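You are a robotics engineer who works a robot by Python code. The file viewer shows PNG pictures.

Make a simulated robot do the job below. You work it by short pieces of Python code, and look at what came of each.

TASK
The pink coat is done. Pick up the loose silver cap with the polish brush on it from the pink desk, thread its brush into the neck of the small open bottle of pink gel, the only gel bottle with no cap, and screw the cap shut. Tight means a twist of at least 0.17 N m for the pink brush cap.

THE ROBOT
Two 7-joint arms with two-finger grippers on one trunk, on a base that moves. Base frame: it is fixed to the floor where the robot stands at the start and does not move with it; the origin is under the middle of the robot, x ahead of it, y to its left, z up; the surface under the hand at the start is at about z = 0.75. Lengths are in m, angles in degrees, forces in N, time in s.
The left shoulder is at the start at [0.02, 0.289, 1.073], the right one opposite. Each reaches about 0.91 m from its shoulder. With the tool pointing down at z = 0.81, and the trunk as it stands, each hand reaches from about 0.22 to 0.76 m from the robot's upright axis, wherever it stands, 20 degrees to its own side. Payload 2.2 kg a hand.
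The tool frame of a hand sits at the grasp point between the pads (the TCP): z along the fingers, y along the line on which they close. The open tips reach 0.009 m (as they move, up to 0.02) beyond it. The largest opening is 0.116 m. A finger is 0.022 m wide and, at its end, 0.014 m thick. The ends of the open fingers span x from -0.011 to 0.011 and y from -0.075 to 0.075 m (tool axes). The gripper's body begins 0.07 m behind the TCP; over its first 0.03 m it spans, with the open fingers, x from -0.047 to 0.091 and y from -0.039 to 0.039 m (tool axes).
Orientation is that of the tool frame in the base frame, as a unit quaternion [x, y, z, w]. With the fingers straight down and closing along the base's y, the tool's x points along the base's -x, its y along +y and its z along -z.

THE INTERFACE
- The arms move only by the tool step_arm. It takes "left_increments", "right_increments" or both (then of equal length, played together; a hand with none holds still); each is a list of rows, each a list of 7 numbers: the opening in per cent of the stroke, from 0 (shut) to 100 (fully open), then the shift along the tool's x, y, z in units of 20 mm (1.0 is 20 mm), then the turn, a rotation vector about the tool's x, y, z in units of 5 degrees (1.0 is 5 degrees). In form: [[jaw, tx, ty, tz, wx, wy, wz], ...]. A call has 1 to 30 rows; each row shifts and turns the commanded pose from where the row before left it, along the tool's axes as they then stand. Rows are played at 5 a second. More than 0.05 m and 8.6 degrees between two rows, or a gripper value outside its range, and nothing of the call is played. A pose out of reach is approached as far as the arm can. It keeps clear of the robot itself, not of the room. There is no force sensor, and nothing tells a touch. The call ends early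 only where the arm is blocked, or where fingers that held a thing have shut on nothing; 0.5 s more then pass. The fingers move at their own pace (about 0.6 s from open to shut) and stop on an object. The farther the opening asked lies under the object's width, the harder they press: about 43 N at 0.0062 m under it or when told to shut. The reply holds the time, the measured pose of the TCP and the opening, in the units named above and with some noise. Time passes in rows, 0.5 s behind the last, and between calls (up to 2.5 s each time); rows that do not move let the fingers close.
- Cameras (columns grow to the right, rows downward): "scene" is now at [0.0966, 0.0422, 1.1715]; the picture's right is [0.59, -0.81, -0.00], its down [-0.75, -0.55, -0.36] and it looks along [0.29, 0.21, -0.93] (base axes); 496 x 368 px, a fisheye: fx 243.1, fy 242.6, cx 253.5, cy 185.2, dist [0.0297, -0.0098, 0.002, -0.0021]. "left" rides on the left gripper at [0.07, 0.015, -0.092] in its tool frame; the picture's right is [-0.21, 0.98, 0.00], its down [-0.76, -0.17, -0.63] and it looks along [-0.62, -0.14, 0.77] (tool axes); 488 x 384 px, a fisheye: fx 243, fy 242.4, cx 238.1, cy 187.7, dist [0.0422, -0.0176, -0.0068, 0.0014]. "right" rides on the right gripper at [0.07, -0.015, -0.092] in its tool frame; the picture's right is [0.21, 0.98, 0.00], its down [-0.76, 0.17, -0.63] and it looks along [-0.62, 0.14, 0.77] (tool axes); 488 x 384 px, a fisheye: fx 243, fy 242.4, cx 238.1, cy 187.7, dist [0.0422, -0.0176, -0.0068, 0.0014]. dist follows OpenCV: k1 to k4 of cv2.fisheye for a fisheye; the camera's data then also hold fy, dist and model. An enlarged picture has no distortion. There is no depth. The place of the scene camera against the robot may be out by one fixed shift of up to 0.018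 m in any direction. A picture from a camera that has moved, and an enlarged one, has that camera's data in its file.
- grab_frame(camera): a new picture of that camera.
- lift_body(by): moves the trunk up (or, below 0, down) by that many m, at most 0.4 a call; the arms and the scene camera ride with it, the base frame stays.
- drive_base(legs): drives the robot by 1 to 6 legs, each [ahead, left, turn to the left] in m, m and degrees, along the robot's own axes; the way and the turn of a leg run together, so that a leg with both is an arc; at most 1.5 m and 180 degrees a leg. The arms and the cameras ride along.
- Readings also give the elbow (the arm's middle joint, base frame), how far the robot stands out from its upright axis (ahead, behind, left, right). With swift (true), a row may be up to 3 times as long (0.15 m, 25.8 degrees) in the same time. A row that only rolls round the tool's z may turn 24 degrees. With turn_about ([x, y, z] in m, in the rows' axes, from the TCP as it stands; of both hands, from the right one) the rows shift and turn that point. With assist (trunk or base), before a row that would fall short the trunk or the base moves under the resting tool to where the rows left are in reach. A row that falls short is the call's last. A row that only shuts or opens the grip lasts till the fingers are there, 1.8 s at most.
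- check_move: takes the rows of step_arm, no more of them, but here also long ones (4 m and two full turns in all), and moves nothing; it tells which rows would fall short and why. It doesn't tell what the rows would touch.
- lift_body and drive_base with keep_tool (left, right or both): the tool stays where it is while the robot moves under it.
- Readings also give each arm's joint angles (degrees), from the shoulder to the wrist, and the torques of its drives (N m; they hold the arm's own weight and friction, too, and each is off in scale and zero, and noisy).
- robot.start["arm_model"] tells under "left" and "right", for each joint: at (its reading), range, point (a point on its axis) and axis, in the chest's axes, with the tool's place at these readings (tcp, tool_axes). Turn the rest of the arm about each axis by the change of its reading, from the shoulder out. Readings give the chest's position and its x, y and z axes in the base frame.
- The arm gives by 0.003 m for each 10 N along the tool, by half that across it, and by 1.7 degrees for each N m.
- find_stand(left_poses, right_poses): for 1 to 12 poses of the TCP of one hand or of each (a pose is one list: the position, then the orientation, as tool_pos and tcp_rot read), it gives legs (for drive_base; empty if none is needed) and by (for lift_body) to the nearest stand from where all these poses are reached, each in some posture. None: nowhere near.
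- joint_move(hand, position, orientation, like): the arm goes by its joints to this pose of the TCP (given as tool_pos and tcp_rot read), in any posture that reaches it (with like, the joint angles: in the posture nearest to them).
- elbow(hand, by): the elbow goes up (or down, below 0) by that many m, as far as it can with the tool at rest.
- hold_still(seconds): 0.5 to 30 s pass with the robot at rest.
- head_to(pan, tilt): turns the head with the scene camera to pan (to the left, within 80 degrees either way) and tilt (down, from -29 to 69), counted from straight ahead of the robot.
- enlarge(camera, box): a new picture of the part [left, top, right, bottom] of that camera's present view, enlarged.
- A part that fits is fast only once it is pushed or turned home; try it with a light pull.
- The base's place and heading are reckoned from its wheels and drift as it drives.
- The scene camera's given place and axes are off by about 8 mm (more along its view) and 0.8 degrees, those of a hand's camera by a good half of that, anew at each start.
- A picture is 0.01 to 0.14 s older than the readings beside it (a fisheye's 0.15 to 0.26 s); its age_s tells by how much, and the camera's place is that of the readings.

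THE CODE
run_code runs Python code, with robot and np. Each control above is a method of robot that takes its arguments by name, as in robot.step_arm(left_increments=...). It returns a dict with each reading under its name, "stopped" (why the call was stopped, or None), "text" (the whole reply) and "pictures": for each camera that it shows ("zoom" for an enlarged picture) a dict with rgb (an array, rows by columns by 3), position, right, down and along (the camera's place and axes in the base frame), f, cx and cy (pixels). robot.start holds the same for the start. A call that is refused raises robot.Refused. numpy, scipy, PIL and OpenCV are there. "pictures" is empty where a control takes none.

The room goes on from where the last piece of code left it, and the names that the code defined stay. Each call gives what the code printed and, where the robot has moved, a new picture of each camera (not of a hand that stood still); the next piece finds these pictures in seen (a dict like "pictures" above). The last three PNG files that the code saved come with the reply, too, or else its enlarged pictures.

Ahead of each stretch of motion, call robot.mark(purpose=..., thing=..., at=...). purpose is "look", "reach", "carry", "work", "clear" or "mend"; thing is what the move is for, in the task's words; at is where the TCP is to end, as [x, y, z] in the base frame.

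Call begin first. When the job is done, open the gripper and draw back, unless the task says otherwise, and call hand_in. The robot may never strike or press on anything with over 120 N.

Request:
begin()

```text
The code runs in /workdir/runs/start0.
time: 0.0
left_tool_pos: [0.4769, 0.4698, 1.0619]
left_tcp_rot: [0.0, 1.0, -0.001, -0.001]
left_grip_width: 0.1144
left_joint angles: [159.9, 12.4, -15.6, 93.5, -6.5, -63.7, -16.1]
left_joint torques: [15.16, -5.43, 1.1, -6.63, 0.11, -0.02, -0.01]
left_elbow: [0.1734, 0.3771, 1.3999]
right_tool_pos: [0.5136, 0.054, 1.0459]
right_tcp_rot: [0.0, 1.0, -0.001, -0.001]
right_grip_width: 0.1141
right_joint angles: [115.6, -2.1, 82.2, 65.6, 116.7, 92.9, -113.4]
right_joint torques: [22.45, 2.94, 6.46, -5.44, -0.26, 0.01, 0.54]
right_elbow: [0.3482, -0.2448, 1.2244]
trunk travel left (down, up): [-0.216, 0.274]
robot x, y, heading: [-0.0005, 0.0031, -0.1]
stands out: [0.563, 0.274, 0.544, 0.345]
chest position: [0.0042, 0.0017, 1.0698]
chest axes: [[1.0, 0.0, -0.0042], [0.0, 1.0, -0.0025], [0.0042, 0.0025, 1.0]]
head pan, tilt: [36.3, 68.8]
at 0 s; pictures: scene, right, left
```

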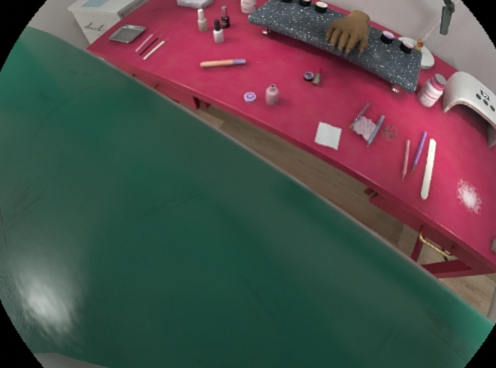

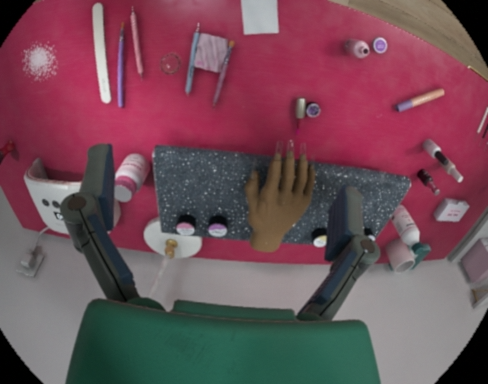

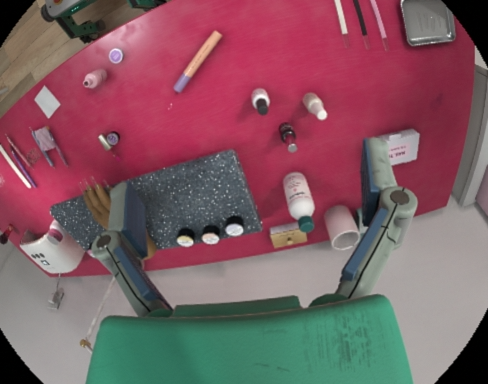

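```python
from PIL import Image
S=robot.start
print(S.keys())
for k,v in S['pictures'].items():
    print(k,{a:b for a,b in v.items() if a!='rgb'})
print(S['arm_model'])
Z={}
def zoom(cam,box,name):
    r=robot.enlarge(camera=cam,box=box)
    p=r['pictures']['zoom']
    Z[name]=p
    Image.fromarray(p['rgb']).save(name+'.png')
    print(name,p['rgb'].shape,{a:b for a,b in p.items() if a!='rgb'})
    return p
zoom('scene',[235,50,335,125],'s1')
zoom('right',[280,25,400,135],'r1')
zoom('left',[60,40,160,170],'l1')
```

```text
dict_keys(['stopped', 'text', 'time', 'left_tool_pos', 'left_tcp_rot', 'left_grip_width', 'left_joint angles', 'left_joint torques', 'left_elbow', 'right_tool_pos', 'right_tcp_rot', 'right_grip_width', 'right_joint angles', 'right_joint torques', 'right_elbow', 'trunk travel left (down, up)', 'robot x, y, heading', 'stands out', 'chest position', 'chest axes', 'head pan, tilt', 'pictures', 'arm_model'])
scene {'position': array([0.0966, 0.0422, 1.1715]), 'right': array([ 5.926e-01, -8.055e-01, -5.000e-04]), 'down': array([-0.7523, -0.5532, -0.3578]), 'along': array([ 0.288 ,  0.2124, -0.9338]), 'f': 243.1, 'cx': 253.5, 'cy': 185.2, 'fy': 242.6, 'dist': array([ 0.0297, -0.0098,  0.002 , -0.0021]), 'model': 'fisheye', 'age_s': 0.169}
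right {'position': array([0.444 , 0.0391, 1.1379]), 'right': array([-0.2134,  0.977 , -0.0017]), 'down': array([0.7564, 0.1664, 0.6326]), 'along': array([ 0.6183,  0.1337, -0.7745]), 'f': 243.0, 'cx': 238.1, 'cy': 187.7, 'fy': 242.4, 'dist': array([ 0.0422, -0.0176, -0.0068,  0.0014]), 'model': 'fisheye', 'age_s': 0.22}
left {'position': array([0.4074, 0.484 , 1.1547]), 'right': array([ 0.2147,  0.9767, -0.0025]), 'down': array([ 0.7578, -0.1649,  0.6313]), 'along': array([ 0.6161, -0.1375, -0.7755]), 'f': 243.0, 'cx': 238.1, 'cy': 187.7, 'fy': 242.4, 'dist': array([ 0.0422, -0.0176, -0.0068,  0.0014]), 'model': 'fisheye', 'age_s': 0.216}
{'left': {'at': [159.9, 12.39, -15.61, 93.47, -6.54, -63.7, -16.1], 'range': [[-66.0, 170.0], [-23.0, 147.0], [-147.0, 147.0], [2.0, 144.0], [-164.0, 164.0], [-115.0, 115.0], [-172.0, 172.0]], 'point': [[0.0155, 0.213, 0.0016], [0.0155, 0.2859, 0.0018], [0.0517, 0.3091, 0.1022], [0.164, 0.3714, 0.3245], [0.2689, 0.4055, 0.3056], [0.4665, 0.4627, 0.2061], [0.4669, 0.4629, 0.1511]], 'axis': [[0.0, -1.0, -0.0025], [-0.9405, -0.0009, 0.3397], [-0.3318, -0.2123, -0.9192], [-0.3233, 0.9409, -0.1006], [-0.8645, -0.2505, 0.4357], [0.2774, -0.9608, -0.0019], [-0.0073, -0.0041, 1.0]], 'slides': [False, False, False, False, False, False, False], 'tcp': [0.468, 0.4636, -0.0016], 'tool_axes': [[-1.0, -0.0001, -0.0073], [-0.0001, 1.0, 0.0041], [0.0073, 0.0041, -1.0]]}, 'right': {'at': [115.64, -2.07, 82.19, 65.58, 116.69, 92.89, -113.42], 'range': [[-66.0, 170.0], [-23.0, 147.0], [-147.0, 147.0], [2.0, 144.0], [-164.0, 164.0], [-115.0, 115.0], [-172.0, 172.0]], 'point': [[0.0155, -0.2183, 0.0006], [0.0155, -0.2913, 0.0004], [0.1137, -0.2874, 0.048], [0.3436, -0.2476, 0.155], [0.4115, -0.1608, 0.1753], [0.502, 0.0485, 0.1883], [0.5025, 0.0487, 0.1333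]], 'axis': [[0.0, -1.0, -0.0025], [0.4366, 0.0022, -0.8997], [0.8991, 0.035, 0.4364], [-0.4369, 0.1337, 0.8895], [0.3964, 0.9163, 0.057], [-0.9176, 0.3974, -0.0054], [0.0076, 0.004, -1.0]], 'slides': [False, False, False, False, False, False, False], 'tcp': [0.5036, 0.0493, -0.0193], 'tool_axes': [[-1.0, -0.0001, -0.0076], [-0.0001, 1.0, 0.004], [0.0076, 0.004, -1.0]]}}
s1 (496, 496, 3) {'position': array([0.0966, 0.0422, 1.1715]), 'right': array([ 5.926e-01, -8.055e-01, -5.000e-04]), 'down': array([-0.7523, -0.5532, -0.3578]), 'along': array([ 0.288 ,  0.2124, -0.9338]), 'f': 1052.0, 'cx': 88.9, 'cy': 719.2, 'age_s': 0.169}
r1 (488, 488, 3) {'position': array([0.444 , 0.0391, 1.1379]), 'right': array([-0.2134,  0.977 , -0.0017]), 'down': array([0.7564, 0.1664, 0.6326]), 'along': array([ 0.6183,  0.1337, -0.7745]), 'f': 639.4, 'cx': -113.1, 'cy': 617.5, 'age_s': 0.22}
l1 (488, 488, 3) {'position': array([0.4074, 0.484 , 1.1547]), 'right': array([ 0.2147,  0.9767, -0.0025]), 'down': array([ 0.7578, -0.1649,  0.6313]), 'along': array([ 0.6161, -0.1375, -0.7755]), 'f': 617.7, 'cx': 668.2, 'cy': 534.6, 'age_s': 0.216}
at 0 s; pictures: s1.png, r1.png, l1.png
```

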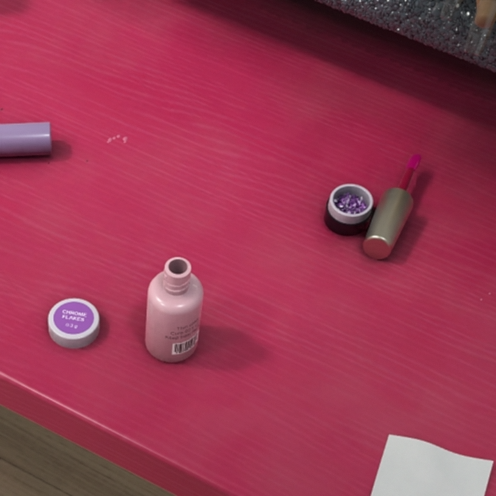

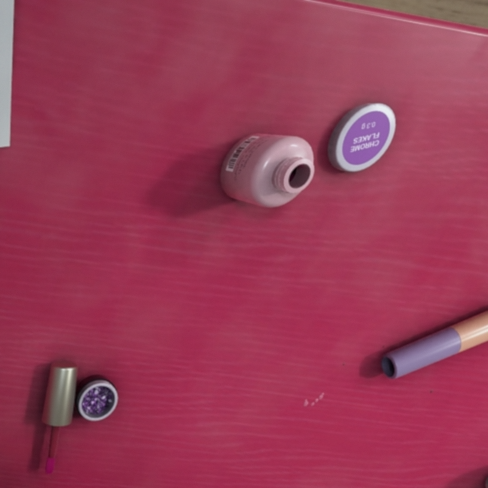

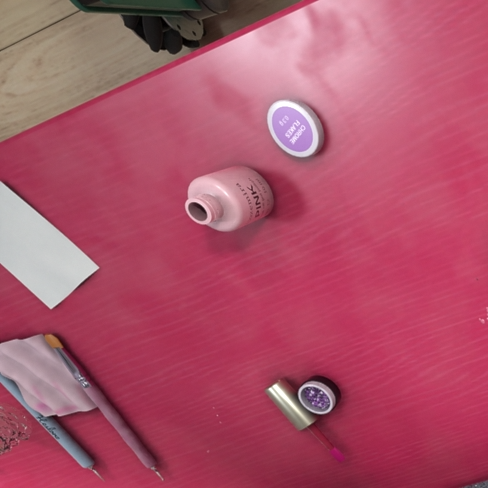

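```python
zoom('scene',[295,58,331,94],'s2')
zoom('right',[286,93,326,133],'r2')
zoom('left',[90,123,130,163],'l2')
```

```text
s2 (496, 496, 3) {'position': array([0.0966, 0.0422, 1.1715]), 'right': array([ 5.926e-01, -8.055e-01, -5.000e-04]), 'down': array([-0.7523, -0.5532, -0.3578]), 'along': array([ 0.288 ,  0.2124, -0.9338]), 'f': 1850.3, 'cx': -253.5, 'cy': 1164.9, 'age_s': 0.169}
r2 (488, 488, 3) {'position': array([0.444 , 0.0391, 1.1379]), 'right': array([-0.2134,  0.977 , -0.0017]), 'down': array([0.7564, 0.1664, 0.6326]), 'along': array([ 0.6183,  0.1337, -0.7745]), 'f': 1820.5, 'cx': -300.2, 'cy': 843.8, 'age_s': 0.22}
l2 (488, 488, 3) {'position': array([0.4074, 0.484 , 1.1547]), 'right': array([ 0.2147,  0.9767, -0.0025]), 'down': array([ 0.7578, -0.1649,  0.6313]), 'along': array([ 0.6161, -0.1375, -0.7755]), 'f': 1820.5, 'cx': 1317.4, 'cy': 623.7, 'age_s': 0.216}
at 0 s; pictures: s2.png, r2.png, l2.png
```

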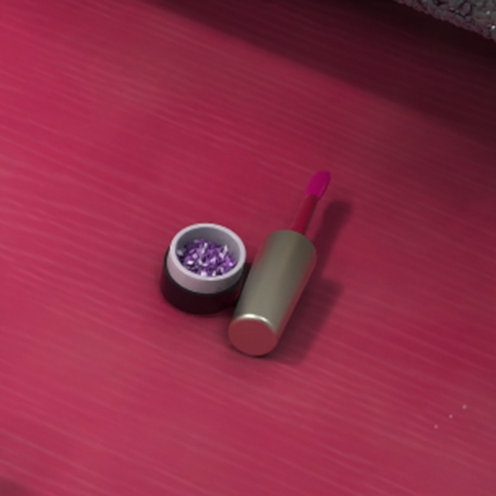

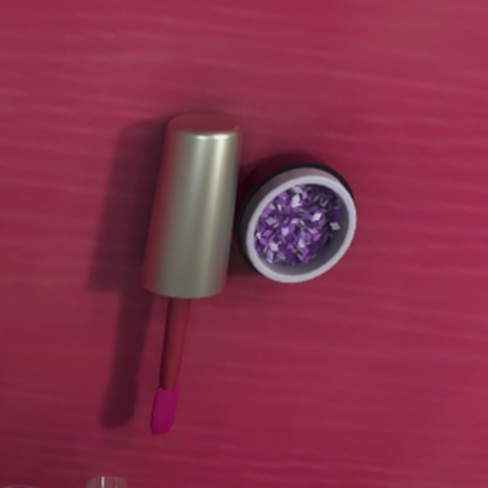

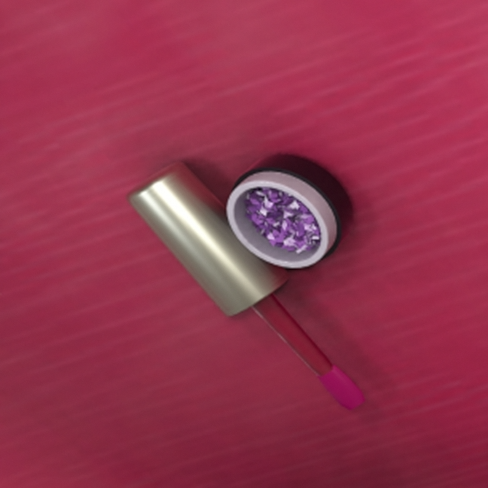

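```python
zoom('scene',[254,76,290,112],'s3')
zoom('right',[339,28,379,68],'r3')
zoom('left',[75,58,115,98],'l3')
```

```text
s3 (496, 496, 3) {'position': array([0.0966, 0.0422, 1.1715]), 'right': array([ 5.926e-01, -8.055e-01, -5.000e-04]), 'down': array([-0.7523, -0.5532, -0.3578]), 'along': array([ 0.288 ,  0.2124, -0.9338]), 'f': 1850.3, 'cx': 96.6, 'cy': 983.1, 'age_s': 0.169}
r3 (488, 488, 3) {'position': array([0.444 , 0.0391, 1.1379]), 'right': array([-0.2134,  0.977 , -0.0017]), 'down': array([0.7564, 0.1664, 0.6326]), 'along': array([ 0.6183,  0.1337, -0.7745]), 'f': 1581.7, 'cx': -740.9, 'cy': 1382.3, 'age_s': 0.22}
l3 (488, 488, 3) {'position': array([0.4074, 0.484 , 1.1547]), 'right': array([ 0.2147,  0.9767, -0.0025]), 'down': array([ 0.7578, -0.1649,  0.6313]), 'along': array([ 0.6161, -0.1375, -0.7755]), 'f': 1620.3, 'cx': 1420.4, 'cy': 1150.8, 'age_s': 0.216}
at 0 s; pictures: s3.png, r3.png, l3.png
```

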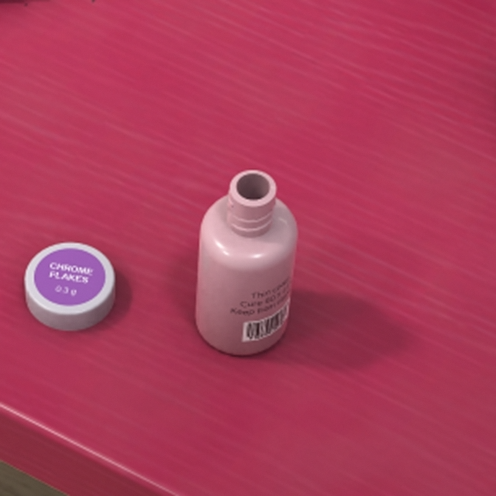

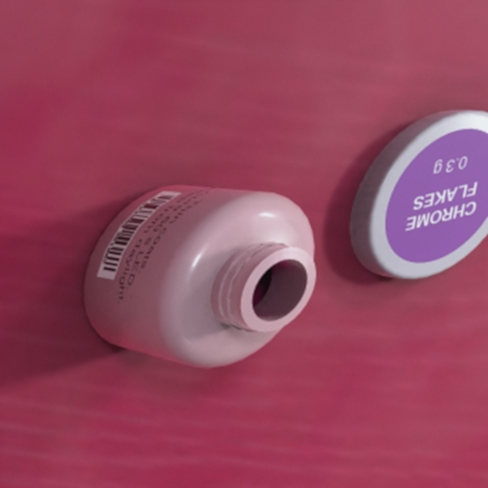

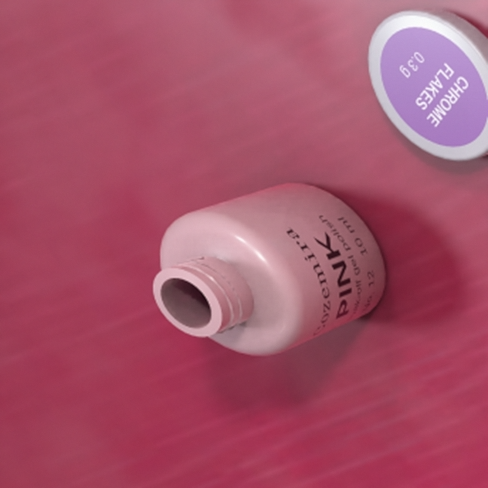

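```python
import cv2
from scipy.spatial.transform import Rotation as Rot
np.set_printoptions(precision=4,suppress=True,linewidth=150)
def ray(p,u,v):
    if p.get('model')=='fisheye':
        K=np.array([[p['f'],0,p['cx']],[0,p['fy'],p['cy']],[0,0,1]])
        x,y=cv2.fisheye.undistortPoints(np.array([[[u,v]]],float),K,np.array(p['dist']))[0,0]
    else:
        x=(u-p['cx'])/p['f'];y=(v-p['cy'])/p['f']
    d=x*p['right']+y*p['down']+p['along']
    return np.array(p['position']),d/np.linalg.norm(d)
def proj(p,X):
    X=np.atleast_2d(X)-p['position']
    c=np.stack([X@p['right'],X@p['down'],X@p['along']],1)
    if p.get('model')=='fisheye':
        r=np.hypot(c[:,0],c[:,1]);th=np.arctan2(r,c[:,2]);k=p['dist']
        td=th*(1+k[0]*th**2+k[1]*th**4+k[2]*th**6+k[3]*th**8)
        return np.stack([p['cx']+p['f']*td*c[:,0]/r,p['cy']+p['fy']*td*c[:,1]/r],1)
    return np.stack([p['cx']+p['f']*c[:,0]/c[:,2],p['cy']+p['f']*c[:,1]/c[:,2]],1)
def tri(obs):
    A=np.zeros((3,3));b=np.zeros(3);R=[]
    for n,u,v in obs:
        o,d=ray(Z[n],u,v);M=np.eye(3)-np.outer(d,d);A+=M;b+=M@o;R.append((o,M))
    X=np.linalg.solve(A,b)
    return X,[round(float(np.linalg.norm(M@(X-o))),4) for o,M in R]
def onz(n,u,v,z):
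    o,d=ray(Z[n],u,v);return o+d*(z-o[2])/d[2]
pts={'neck':[('s3',253,187),('r3',280,289),('l3',186,302)],
'jar':[('s2',207.5,251),('r2',301,229),('l2',278,223)],
'brushtip':[('s2',325,172),('r2',160,433),('l2',357,406)],
'lid':[('s1',74,318),('r1',365,137),('l1',293,128)],
'brushroot':[('s2',314,196),('r2',168,390),('l2',325,371)],
'captop':[('s2',253,336),('r2',204,127),('l2',155,180)],
}
for k,o in pts.items():
    print(k,tri(o),tri(o[1:]),tri(o[:2]))
```

```text
neck (array([0.4265, 0.2263, 0.7898]), [0.0062, 0.0054, 0.0042]) (array([0.4288, 0.2236, 0.7928]), [0.0032, 0.0032]) (array([0.4314, 0.2344, 0.7761]), [0.0015, 0.0015])
jar (array([0.5526, 0.1969, 0.7507]), [0.007, 0.0059, 0.0039]) (array([0.5543, 0.1941, 0.7536]), [0.0032, 0.0032]) (array([0.5643, 0.2055, 0.7319]), [0.002, 0.002])
brushtip (array([0.6049, 0.1856, 0.7485]), [0.0071, 0.0059, 0.0036]) (array([0.6064, 0.1829, 0.7516]), [0.0031, 0.0031]) (array([0.6203, 0.1943, 0.7278]), [0.0017, 0.0017])
lid (array([0.4044, 0.2726, 0.744 ]), [0.0047, 0.0051, 0.0034]) (array([0.4063, 0.2705, 0.746 ]), [0.0034, 0.0034]) (array([0.4084, 0.2805, 0.7319]), [0.0013, 0.0013])
brushroot (array([0.5939, 0.1833, 0.7486]), [0.007, 0.0063, 0.0038]) (array([0.5954, 0.1806, 0.7518]), [0.0035, 0.0035]) (array([0.6091, 0.192 , 0.7278]), [0.0017, 0.0017])
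captop (array([0.5382, 0.1704, 0.7449]), [0.0073, 0.0062, 0.0041]) (array([0.54  , 0.1676, 0.7481]), [0.0034, 0.0034]) (array([0.5495, 0.1779, 0.7256]), [0.0023, 0.0023])
at 0 s; pictures: none, as the robot has not moved
```

```python
zoom('right',[50,130,150,260],'rf1')
zoom('right',[300,170,400,290],'rf2')
zoom('scene',[180,0,440,200],'s4')
```

```text
rf1 (488, 488, 3) {'position': array([0.444 , 0.0391, 1.1379]), 'right': array([-0.2134,  0.977 , -0.0017]), 'down': array([0.7564, 0.1664, 0.6326]), 'along': array([ 0.6183,  0.1337, -0.7745]), 'f': 716.4, 'cx': 733.3, 'cy': 214.8, 'age_s': 0.22}
rf2 (488, 488, 3) {'position': array([0.444 , 0.0391, 1.1379]), 'right': array([-0.2134,  0.977 , -0.0017]), 'down': array([0.7564, 0.1664, 0.6326]), 'along': array([ 0.6183,  0.1337, -0.7745]), 'f': 801.7, 'cx': -192.2, 'cy': 67.7, 'age_s': 0.22}
s4 (496, 496, 3) {'position': array([0.0966, 0.0422, 1.1715]), 'right': array([ 0.5926, -0.8055, -0.0005]), 'down': array([-0.7523, -0.5532, -0.3578]), 'along': array([ 0.288 ,  0.2124, -0.9338]), 'f': 300.2, 'cx': 115.6, 'cy': 425.7, 'age_s': 0.169}
at 0 s; pictures: rf1.png, rf2.png, s4.png
```

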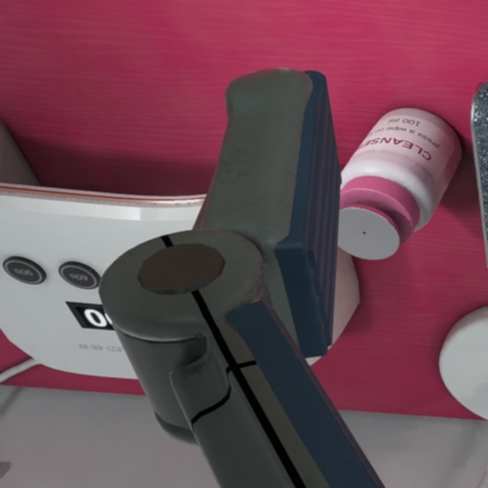

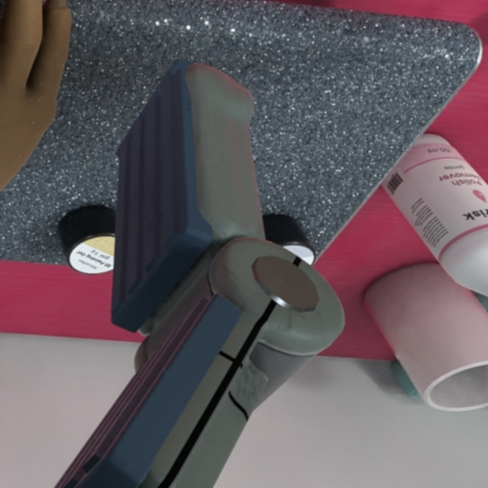

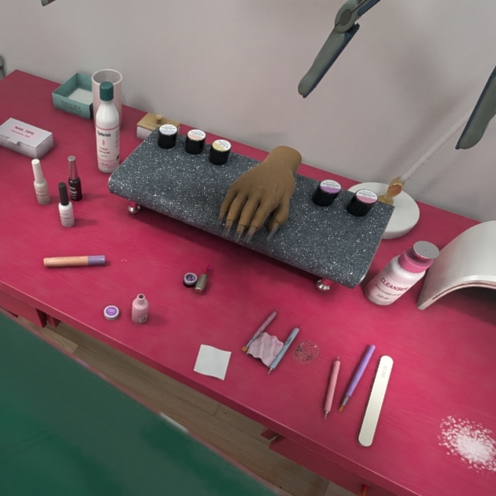

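```python
zoom('left',[20,240,160,380],'l5')
zoom('right',[90,200,230,340],'r5')
zoom('scene',[380,0,496,116],'s5')
```

```text
l5 (488, 488, 3) {'position': array([0.4074, 0.484 , 1.1547]), 'right': array([ 0.2147,  0.9767, -0.0025]), 'down': array([ 0.7578, -0.1649,  0.6313]), 'along': array([ 0.6161, -0.1375, -0.7755]), 'f': 254.3, 'cx': 545.3, 'cy': -57.7, 'age_s': 0.216}
r5 (488, 488, 3) {'position': array([0.444 , 0.0391, 1.1379]), 'right': array([-0.2134,  0.977 , -0.0017]), 'down': array([0.7564, 0.1664, 0.6326]), 'along': array([ 0.6183,  0.1337, -0.7745]), 'f': 624.8, 'cx': 506.3, 'cy': -32.1, 'age_s': 0.22}
s5 (496, 496, 3) {'position': array([0.0966, 0.0422, 1.1715]), 'right': array([ 0.5926, -0.8055, -0.0005]), 'down': array([-0.7523, -0.5532, -0.3578]), 'along': array([ 0.288 ,  0.2124, -0.9338]), 'f': 271.9, 'cx': -87.4, 'cy': 583.0, 'age_s': 0.169}
at 0 s; pictures: l5.png, r5.png, s5.png
```

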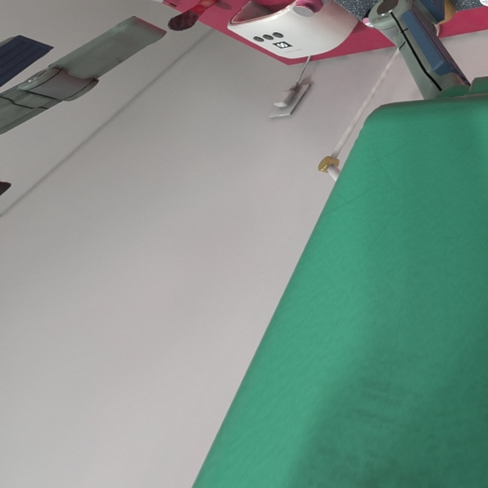

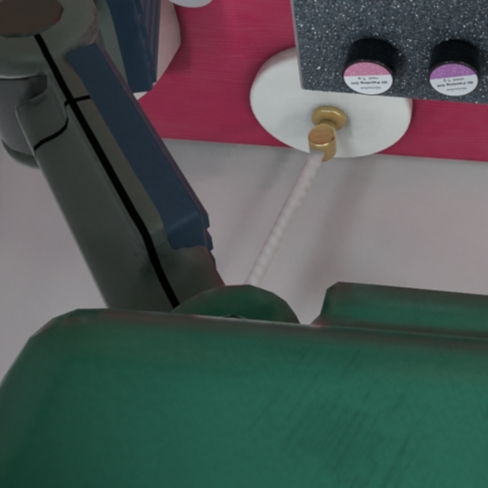

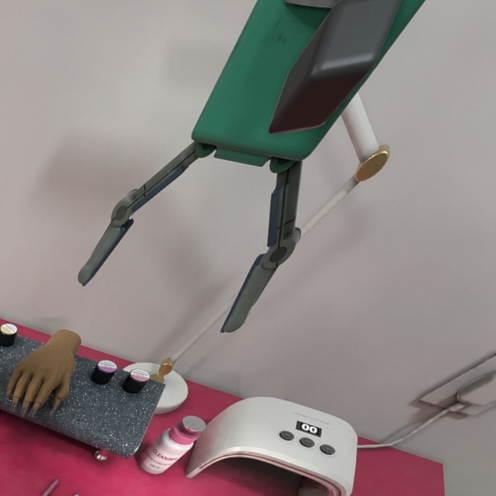

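```python
import time
print(tri([('l5',328,164),('s5',373,164)]))
def tiles(cam,boxes):
    return [robot.enlarge(camera=cam,box=[int(x) for x in b])['pictures']['zoom'] for b in boxes]
def grid(x0,y0,x1,y1,s,st):
    return [[x,y,x+s,y+s] for y in range(y0,y1-s+1,st) for x in range(x0,x1-s+1,st)]
t=time.time()
V={}
V['L0']=dict(cam='left',tiles=tiles('left',grid(20,0,460,300,80,72)))
print(time.time()-t)
V['R0']=dict(cam='right',tiles=tiles('right',grid(20,0,470,300,80,72)))
V['S0']=dict(cam='scene',tiles=tiles('scene',grid(120,0,496,224,80,72)))
print(time.time()-t)
def ortho(tl,z,x0=0.33,x1=0.95,y0=-0.3,y1=0.7,res=0.0005):
    xs=np.arange(x1,x0,-res);ys=np.arange(y1,y0,-res)
    X,Y=np.meshgrid(xs,ys,indexing='ij')
    P=np.stack([X.ravel(),Y.ravel(),np.full(X.size,z)],1)
    out=np.zeros(X.shape+(3,),np.float32);W=np.zeros(X.shape,np.float32)
    for p in tl:
        uv=proj(p,P).reshape(X.shape+(2,)).astype(np.float32)
        n=p['rgb'].shape[0]
        fr=((P-p['position'])@p['along']).reshape(X.shape)>0
        w=np.clip(np.minimum(uv.min(2),n-1-uv.max(2))/30,0,1)*(p['f']/1000)**4*fr
        out+=cv2.remap(p['rgb'],uv[...,0],uv[...,1],cv2.INTER_LINEAR)*w[...,None];W+=w
    return (out/np.maximum(W,1e-9)[...,None]).astype(np.uint8)
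for k in V:
    Image.fromarray(ortho(V[k]['tiles'],0.738)).resize((1000,620)).save('o'+k+'.png')
```

```text
(array([ 0.941 , -0.0609,  1.0426]), [0.0032, 0.0032])
19.547199010849
54.16755557060242
at 0 s; pictures: oL0.png, oR0.png, oS0.png
```

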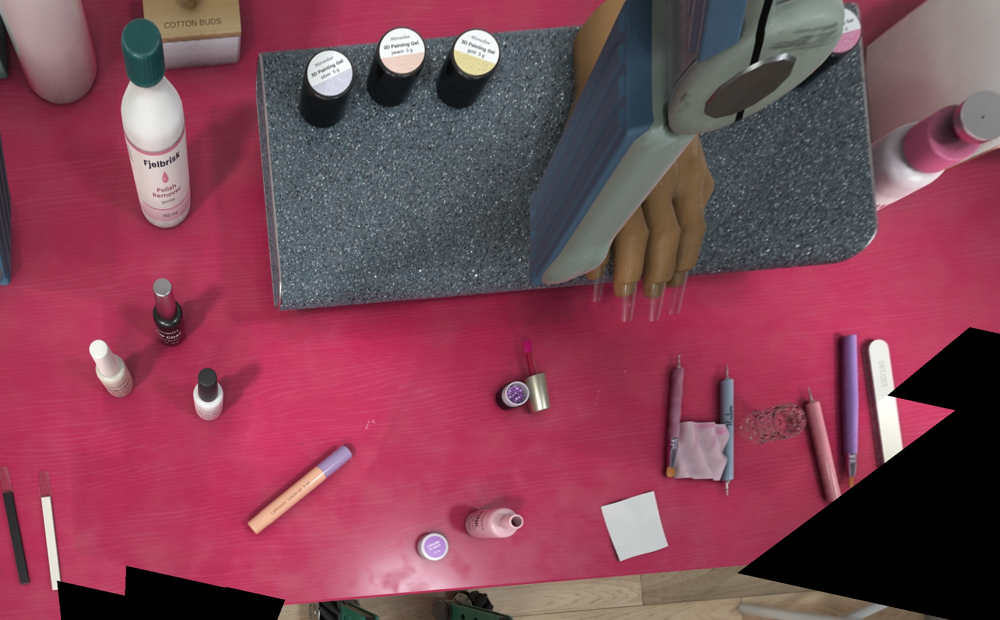

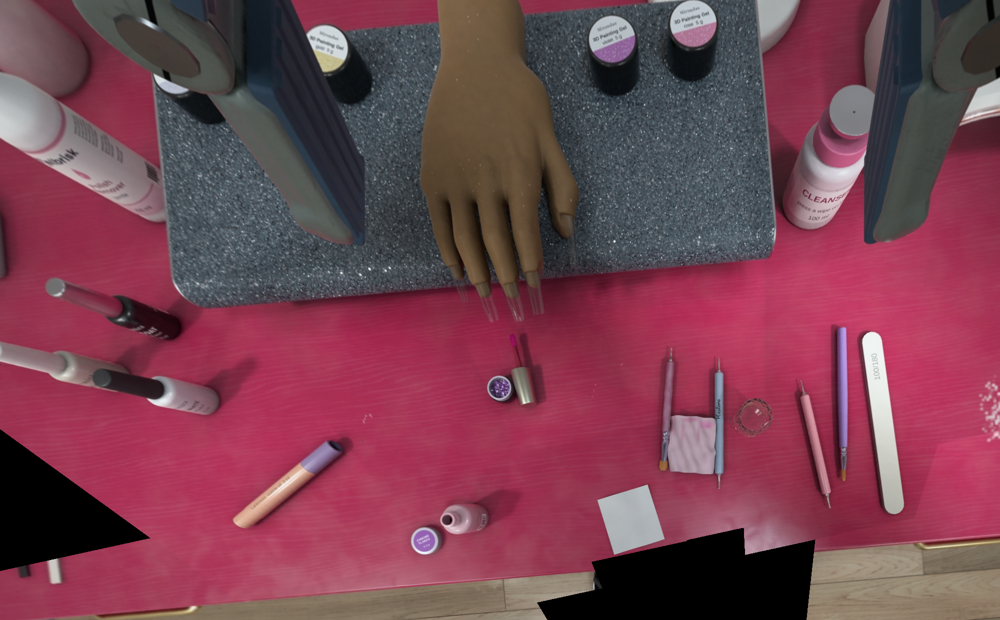

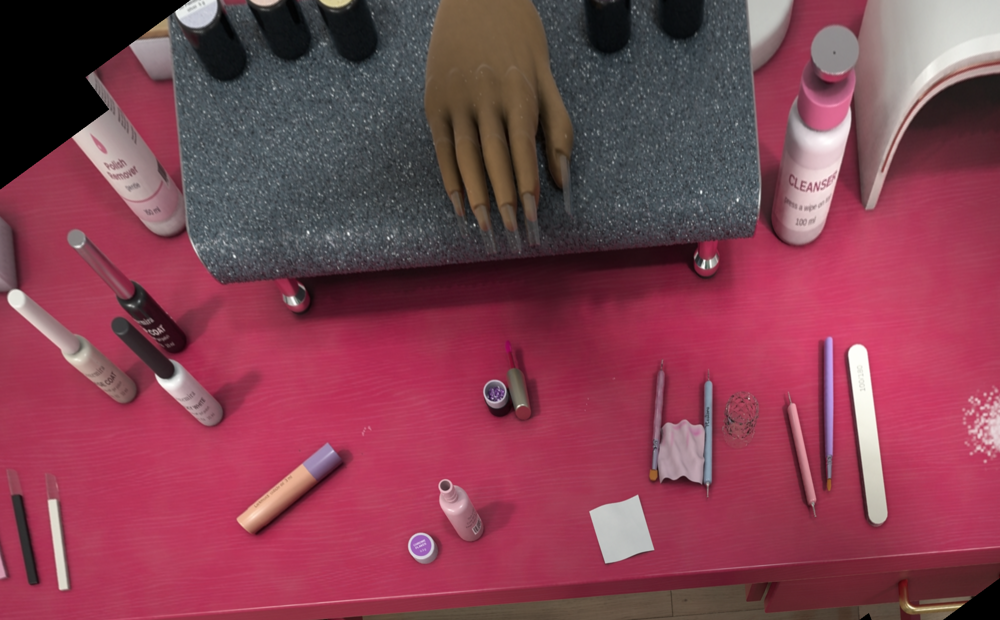

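```python
def ortho2(tl,z,x0,x1,y0,y1,res):
    xs=np.arange(x1,x0,-res);ys=np.arange(y1,y0,-res)
    X,Y=np.meshgrid(xs,ys,indexing='ij')
    P=np.stack([X.ravel(),Y.ravel(),np.full(X.size,z)],1)
    out=np.zeros(X.shape+(3,),np.float32);W=np.zeros(X.shape,np.float32)
    for p in tl:
        uv=proj(p,P).reshape(X.shape+(2,)).astype(np.float32)
        n=p['rgb'].shape[0]
        fr=((P-p['position'])@p['along']).reshape(X.shape)>0
        w=np.clip(np.minimum(uv.min(2),n-1-uv.max(2))/30,0,1)*(p['f']/1000)**4*fr
        out+=cv2.remap(p['rgb'],uv[...,0],uv[...,1],cv2.INTER_LINEAR)*w[...,None];W+=w
    return out/np.maximum(W,1e-9)[...,None],W>0
def hp(im):
    g=np.log(im.mean(2)+20).astype(np.float32)
    return cv2.GaussianBlur(g,(0,0),1.0)-cv2.GaussianBlur(g,(0,0),6)
def match(a,b,z,box,res=0.0005,h=24,sr=45,st=40,thr=0.6):
    x0,x1,y0,y1=box
    A,ma=ortho2(V[a]['tiles'],z,*box,res);B,mb=ortho2(V[b]['tiles'],z,*box,res)
    A=hp(A);B=hp(B);out=[]
    for i in range(h+sr,A.shape[0]-h-sr,st):
        for j in range(h+sr,A.shape[1]-h-sr,st):
            if not ma[i-h-8:i+h+8,j-h-8:j+h+8].all() or not mb[i-h-sr:i+h+sr,j-h-sr:j+h+sr].all():continue
            T=A[i-h:i+h+1,j-h:j+h+1]
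            gy,gx=np.gradient(T);ev=np.linalg.eigvalsh([[np.sum(gx*gx),np.sum(gx*gy)],[np.sum(gx*gy),np.sum(gy*gy)]])
            if ev[0]<0.15*ev[1]:continue
            r=cv2.matchTemplate(B[i-h-sr:i+h+sr+1,j-h-sr:j+h+sr+1],T,cv2.TM_CCOEFF_NORMED)
            k,l=np.unravel_index(r.argmax(),r.shape)
            if r[k,l]<thr or k in(0,2*sr) or l in(0,2*sr):continue
            dk=0.5*(r[k-1,l]-r[k+1,l])/(r[k-1,l]-2*r[k,l]+r[k+1,l]);dl=0.5*(r[k,l-1]-r[k,l+1])/(r[k,l-1]-2*r[k,l]+r[k,l+1])
            Pa=np.array([x1-i*res,y1-j*res,z]);Pb=np.array([x1-(i+k+dk-sr)*res,y1-(j+l+dl-sr)*res,z])
            out.append((a,b,Pa,Pb,r[k,l]))
    return out
M=[]
for a,b in [('L0','R0'),('L0','S0'),('R0','S0')]:
    m1=match(a,b,0.738,(0.33,0.72,-0.3,0.7),st=24)
    m2=match(a,b,0.80,(0.58,0.88,-0.12,0.48),thr=0.5)
    print(a,b,len(m1),len(m2))
    M+=m1+m2
    for m in m2[::8]: print(m[2],m[3]-m[2],m[4])
```

```text
L0 R0 198 25
[0.8455 0.3255 0.8   ] [ 0.005  -0.0022  0.    ] 0.86771345
[0.7655 0.0655 0.8   ] [0.0212 0.0209 0.    ] 0.5303008
[ 0.7255 -0.0745  0.8   ] [0.0077 0.0211 0.    ] 0.7650714
[0.6255 0.0655 0.8   ] [ 0.0059 -0.0179  0.    ] 0.5390153
L0 S0 194 23
[0.8455 0.3255 0.8   ] [ 0.0148 -0.0067  0.    ] 0.79214555
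[0.7855 0.3455 0.8   ] [-0.0028  0.0199  0.    ] 0.75015247
[0.6855 0.1255 0.8   ] [0.0061 0.0206 0.    ] 0.60343766
R0 S0 304 88
[0.8455 0.3255 0.8   ] [ 0.0099 -0.0047  0.    ] 0.8346834
[0.8455 0.0255 0.8   ] [0.0096 0.0084 0.    ] 0.87810576
[0.8255 0.0655 0.8   ] [0.0096 0.0074 0.    ] 0.8244356
[0.8055 0.1055 0.8   ] [-0.0095  0.0059  0.    ] 0.5626631
[0.7855 0.2855 0.8   ] [-0.009  -0.0009  0.    ] 0.64286107
[0.7655 0.2255 0.8   ] [ 0.0192 -0.001   0.    ] 0.61717
[0.7455 0.0055 0.8   ] [-0.0085  0.0095  0.    ] 0.5078259
[0.7255 0.0455 0.8   ] [-0.008   0.0083  0.    ] 0.53461903
[0.7055 0.0255 0.8   ] [-0.0075  0.0092  0.    ] 0.5316559
[0.6855 0.1255 0.8   ] [-0.0057  0.0045  0.    ] 0.67489326
[0.6655 0.3455 0.8   ] [-0.0061 -0.0022  0.    ] 0.51188725
at 0 s; pictures: none, as the robot has not moved
```

```python
from scipy.optimize import least_squares
def camR(p):
    R=np.stack([p['right'],p['down'],p['along']],1);u,_,vt=np.linalg.svd(R);return u@vt
def inl(ms):
    if len(ms)<8:return []
    A=np.array([m[2][:2] for m in ms])*1000;B=np.array([m[3][:2] for m in ms])*1000
    H,k=cv2.findHomography(A,B,cv2.RANSAC,0.35,maxIters=20000)
    return [m for m,kk in zip(ms,k.ravel()) if kk]
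PM={}
for a,b in [('L0','R0'),('L0','S0'),('R0','S0')]:
    ms=[m for m in M if m[0]==a and m[1]==b and m[2][2]<0.75]
    PM[a,b]=inl(ms);print(a,b,len(ms),len(PM[a,b]))
CAL={c:np.zeros(6) for c in('left','right','scene')}
def cpose(p,c):
    R=camR(p);return p['position']+R@c[3:],R@Rot.from_rotvec(c[:3]).as_matrix()
def fix(p,cam):
    o,R=cpose(p,CAL[cam]);q=dict(p);q.update(position=o,right=R[:,0],down=R[:,1],along=R[:,2]);return q
def ba(extra=None):
    names=sorted({k for ab in PM for k in ab})
    def unpack(x):
        return dict(left=x[0:6],right=x[6:12],scene=x[12:18]),x[18],{n:x[19+6*i:25+6*i] for i,n in enumerate(names)}
    def res(x):
        C,zt,E=unpack(x);r=[]
        for (a,b),ms in PM.items():
            if not ms:continue
            Q=[]
            for n,ix in((a,2),(b,3)):
                p=V[n]['tiles'][0];P=np.array([m[ix] for m in ms])
                d=(P-p['position'])@camR(p)
                o,R=cpose(p,C[V[n]['cam']]+E[n]);d=d@R.T
                Q.append(o+d*((zt-o[2])/d[:,2])[:,None])
            r.append(((Q[0]-Q[1])[:,:2]/0.0002).ravel())
        for c in('left','right'):r+= [C[c][:3]/np.radians(0.35),C[c][3:]/0.003]
        r+=[C['scene'][:3]/np.radians(0.6),C['scene'][3:]/0.01]
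        for n in names:r+=[E[n][:3]/np.radians(0.06),E[n][3:]/0.0003]
        if extra:r.append(extra(C))
        return np.concatenate(r)
    x0=np.zeros(19+6*len(names));x0[18]=0.74
    s=least_squares(res,x0,loss='soft_l1',f_scale=2,x_scale=0.001)
    C,zt,E=unpack(s.x);sd=np.sqrt(np.diag(np.linalg.inv(s.jac.T@s.jac)))
    for i,c in enumerate(C):print(c,np.degrees(C[c][:3]),C[c][3:]*1000,'sd',np.degrees(sd[6*i:6*i+3]),sd[6*i+3:6*i+6]*1000)
    for n in names:print(n,np.degrees(E[n][:3]),E[n][3:]*1000)
    print('zt',zt,sd[18],'rms',np.sqrt(np.mean(s.fun**2)))
    CAL.update(C);return zt,E
zt,E=ba()
def camof(n):return {'s':'scene','l':'left','r':'right'}[n[0]]
def tri2(obs):
    A=np.zeros((3,3));b=np.zeros(3);R=[]
    for n,u,v in obs:
        o,d=ray(fix(Z[n],camof(n)),u,v);M_=np.eye(3)-np.outer(d,d);A+=M_;b+=M_@o;R.append((o,M_))
    X=np.linalg.solve(A,b)
    return X,[round(float(np.linalg.norm(M_@(X-o))),4) for o,M_ in R]
for k,o in pts.items():print(k,tri2(o))
```

```text
L0 R0 198 55
L0 S0 194 51
R0 S0 304 93
left [-0.0365  0.0845  0.0318] [-3.2288  1.3733  2.0234] sd [0.0641 0.1487 0.1766] [3.4791 2.3392 2.3143]
right [0.3064 0.1617 0.2309] [ 6.2122 -1.6205 -0.6816] sd [0.0733 0.1484 0.1776] [4.546  2.3097 2.249 ]
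scene [-0.2695 -0.8365 -0.1633] [ 14.1946  -9.4272 -11.4141] sd [0.0632 0.1    0.2129] [3.2375 5.1183 3.1962]
L0 [-0.0011  0.0025  0.0009] [-0.0285  0.0134  0.0192]
R0 [0.0083 0.0046 0.0065] [ 0.0433 -0.0157 -0.0068]
S0 [-0.0026 -0.0069 -0.0016] [ 0.0104 -0.0077 -0.0089]
zt 0.7494183614977314 0.00549656028409374 rms 0.792377786105081
neck (array([0.4274, 0.2266, 0.8008]), [0.0002, 0.0, 0.0002])
jar (array([0.5499, 0.198 , 0.7619]), [0.0003, 0.0002, 0.0002])
brushtip (array([0.6009, 0.187 , 0.7594]), [0.0002, 0.0001, 0.0001])
lid (array([0.4055, 0.2724, 0.7559]), [0.0006, 0.0002, 0.0005])
brushroot (array([0.5902, 0.1847, 0.7596]), [0.0003, 0.0003, 0.0005])
captop (array([0.5359, 0.172 , 0.7562]), [0.0, 0.0002, 0.0002])
at 0 s; pictures: none, as the robot has not moved
```

```python
def circ(c,ax,r,n=72):
    ax=np.array(ax,float);ax/=np.linalg.norm(ax);u=np.cross(ax,[0.3,0.5,0.8]);u/=np.linalg.norm(u);v=np.cross(ax,u)
    t=np.linspace(0,2*np.pi,n);return np.array(c)+r*(np.outer(np.cos(t),u)+np.outer(np.sin(t),v))
def overlay(n,curves,s=2,crop=None):
    p=fix(Z[n],camof(n));im=cv2.resize(np.ascontiguousarray(p['rgb']),None,fx=s,fy=s,interpolation=cv2.INTER_CUBIC)
    for c in curves:
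        uv=(proj(p,c)+0.5)*s-0.5
        cv2.polylines(im,[np.round(uv*16).astype(np.int32)],False,(0,255,0),1,cv2.LINE_AA,4)
    if crop: im=im[crop[1]*s:crop[3]*s,crop[0]*s:crop[2]*s]
    Image.fromarray(im).save('ov_'+n+'.png')
ct=tri2(pts['captop'])[0];bt=tri2(pts['brushtip'])[0];jc=tri2(pts['jar'])[0];nk=tri2(pts['neck'])[0]
ax=(bt-ct)/np.linalg.norm(bt-ct);print(ax,np.linalg.norm(bt-ct),np.degrees(np.arctan2(ax[1],ax[0])))
up=np.array([0,0,1.])
cv=[circ(ct,ax,0.007),circ(ct+ax*0.036,ax,0.0085),np.array([ct,bt]),circ(jc,up,0.011),circ([jc[0],jc[1],zt],up,0.0125)]
for n in('s2','r2','l2'):overlay(n,cv,3,(100,100,400,450))
print((jc-ct)@ax,(jc-ct)@np.cross(up,ax))
```

```text
[0.9733 0.2244 0.0484] 0.06683837270949679 12.98324946750023
0.019787441180930673 0.02218423683109653
at 0 s; pictures: ov_s2.png, ov_r2.png, ov_l2.png
```

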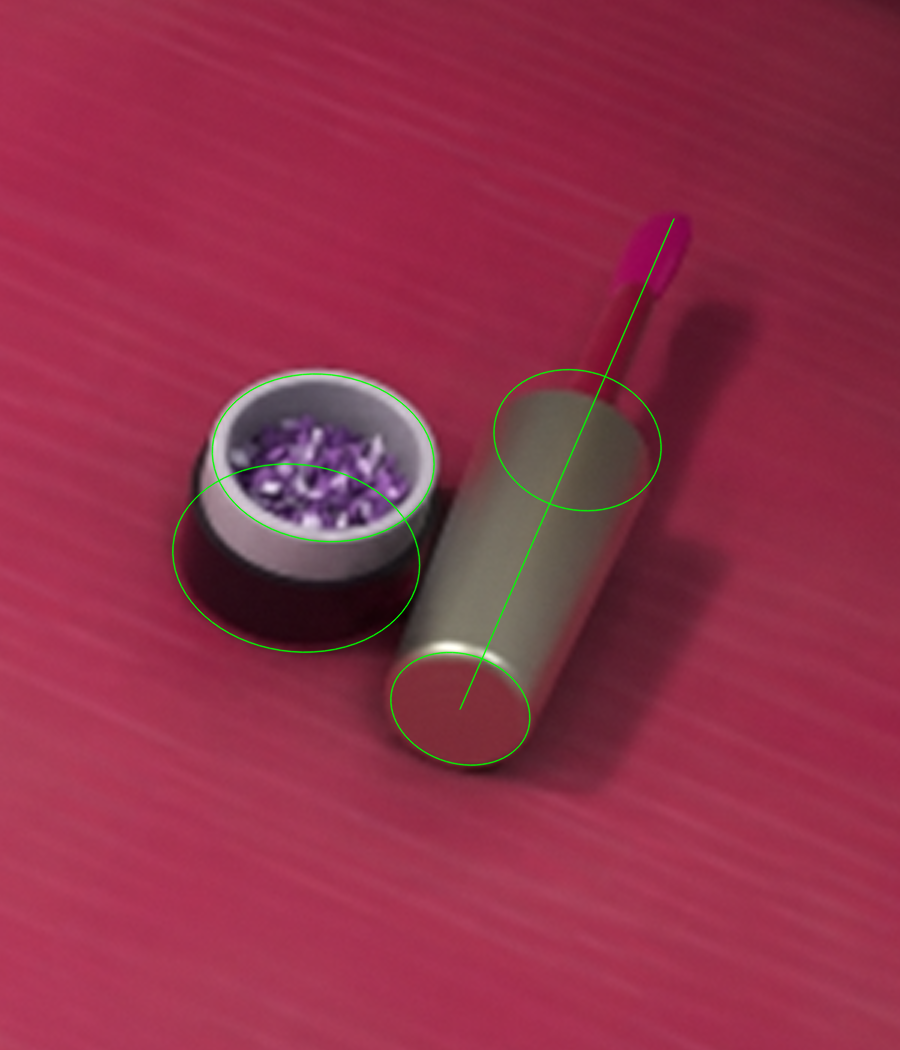

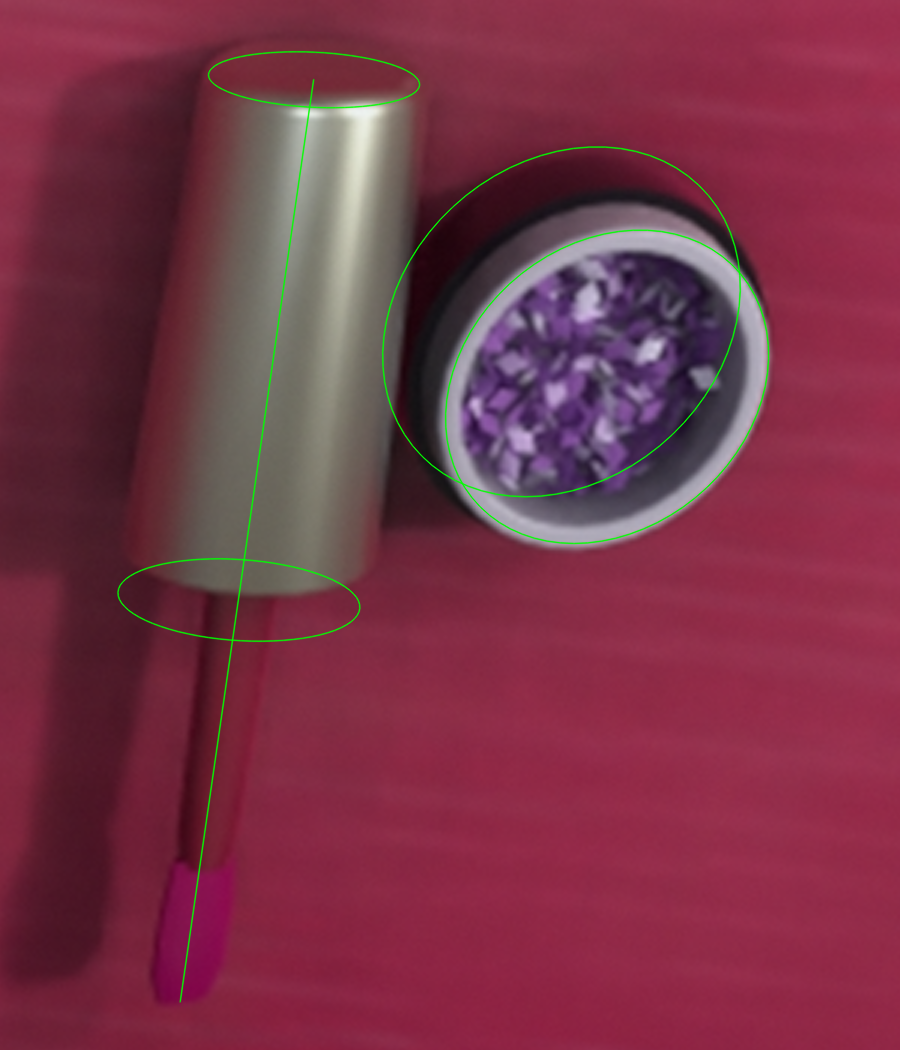

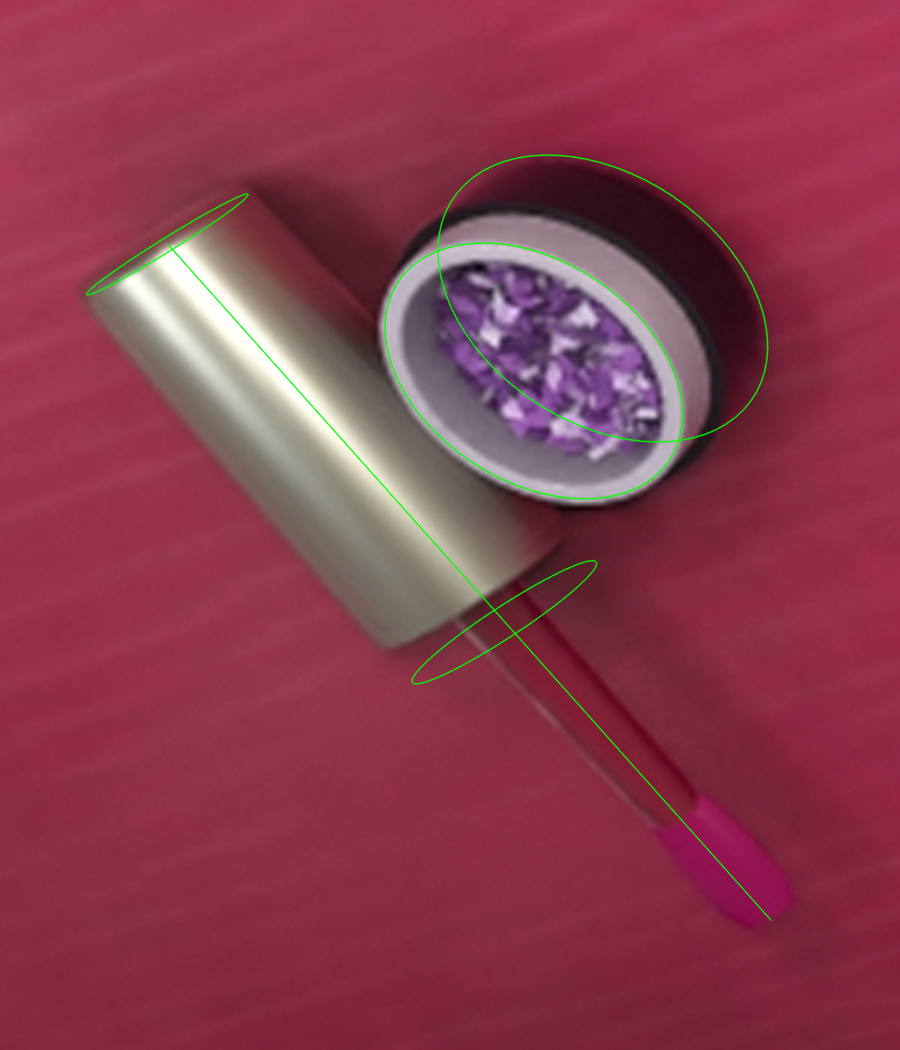

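```python
Z['lT']=V['L0']['tiles'][0];Z['rT']=V['R0']['tiles'][0];Z['sT']=V['S0']['tiles'][0]
def oo(n,c,r):
    u,v=proj(Z[n],[0.95-r/1000,0.7-c/1000,0.738])[0];return (n,u,v)
for l,r,s in [((628,320),(494,321),(491,252)),((652,320),(519,320),(516,250)),((677,313),(538,315),(536,243)),((626,296),(485,296),(483,226))]:
    print('nail',tri2([oo('lT',*l),oo('rT',*r),oo('sT',*s)]))
def onz2(n,u,v,z):
    o,d=ray(fix(Z[n],camof(n)),u,v);return o+d*(z-o[2])/d[2]
for c,r in[(300,592),(500,579)]:print('edge',onz2(*oo('rT',c,r),zt))
print('lid',tri2(pts['lid']))
b0=np.array([nk[0],nk[1],zt])
cv=[circ(nk,up,0.006),circ(nk,up,0.004),circ(b0+up*0.002,up,0.013),circ(b0+up*0.035,up,0.013),circ(b0+up*0.042,up,0.006)]
for n in('s3','r3','l3'):overlay(n,cv,3,(60,140,400,400))

def pose(r,h):
    return np.array(r[h+'_tool_pos']),Rot.from_quat(r[h+'_tcp_rot'])
def toolR(yaw,tilt):
    # tool z heads to yaw, tilt degrees under the horizontal; tool x (camera) up / back
    y,a=np.radians([yaw,tilt]);h=np.array([np.cos(y),np.sin(y),0])
    z=h*np.cos(a)-up*np.sin(a);x=h*np.sin(a)+up*np.cos(a)
    return Rot.from_matrix(np.stack([x,np.cross(z,x),z],1))
def rows_from(p,R,path):
    rows=[]
    for q,Q,j in path:
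        rows.append([float(j)]+list(map(float,R.inv().apply(q-p)/0.02))+list(map(float,np.degrees((R.inv()*Q).as_rotvec())/5)));p,R=q,Q
    return rows
pl,Rl=pose(S,'left');pr,Rr=pose(S,'right')
Rg=toolR(193,95)
print(Rg.as_matrix())
pathL=[(np.array([0.52,0.17,0.85]),Rg,30),(np.array([0.531,0.171,0.772]),Rg,30),(np.array([0.50,0.18,0.86]),Rg,30),(np.array([0.424,0.238,0.88]),toolR(-75,5),30),(np.array([0.424,0.238,0.833]),toolR(-75,5),30),(np.array([0.427,0.2266,0.83]),toolR(-75,90),30)]
print(robot.check_move(left_increments=rows_from(pl,Rl,pathL))['text'])
for yaw,tl_ in[(25,10),(20,0),(45,18),(70,18)]:
    Rb=toolR(yaw,tl_);zb=Rb.apply([0,0,1]);g=b0+up*0.022-zb*0.005
    print(yaw,robot.check_move(right_increments=rows_from(pr,Rr,[(g-zb*0.05+up*0.03,Rb,60),(g,Rb,60)]))['text'])
```

```text
nail (array([0.5771, 0.1704, 0.8398]), [0.0001, 0.0007, 0.0007])
nail (array([0.5778, 0.1514, 0.8397]), [0.0007, 0.0003, 0.0008])
nail (array([0.5808, 0.1357, 0.842 ]), [0.0004, 0.0009, 0.0008])
nail (array([0.5933, 0.1754, 0.8431]), [0.0002, 0.0007, 0.0008])
edge [0.3553 0.398  0.7494]
edge [0.3678 0.2028 0.7494]
lid (array([0.4055, 0.2724, 0.7559]), [0.0006, 0.0002, 0.0005])
[[-0.9707 -0.225   0.0849]
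 [-0.2241  0.9744  0.0196]
 [-0.0872  0.     -0.9962]]
left hand would fall short: row 1, 2, 3 (row 1: the arm would meet the robot's body; short by 0.01 m and 0.0 degrees; another posture of the arm reaches the last pose; with assist the robot looks for a place from which the rows are in reach)
25 every row is in reach
20 right hand would fall short: row 2 (row 2: the arm would meet the robot's body; short by 0.022 m and 0.0 degrees; another posture of the arm reaches the last pose; with assist the robot looks for a place from which the rows are in reach)
45 every row is in reach
70 every row is in reach
at 0 s; pictures: scene, ov_s3.png, ov_r3.png, ov_l3.png
```

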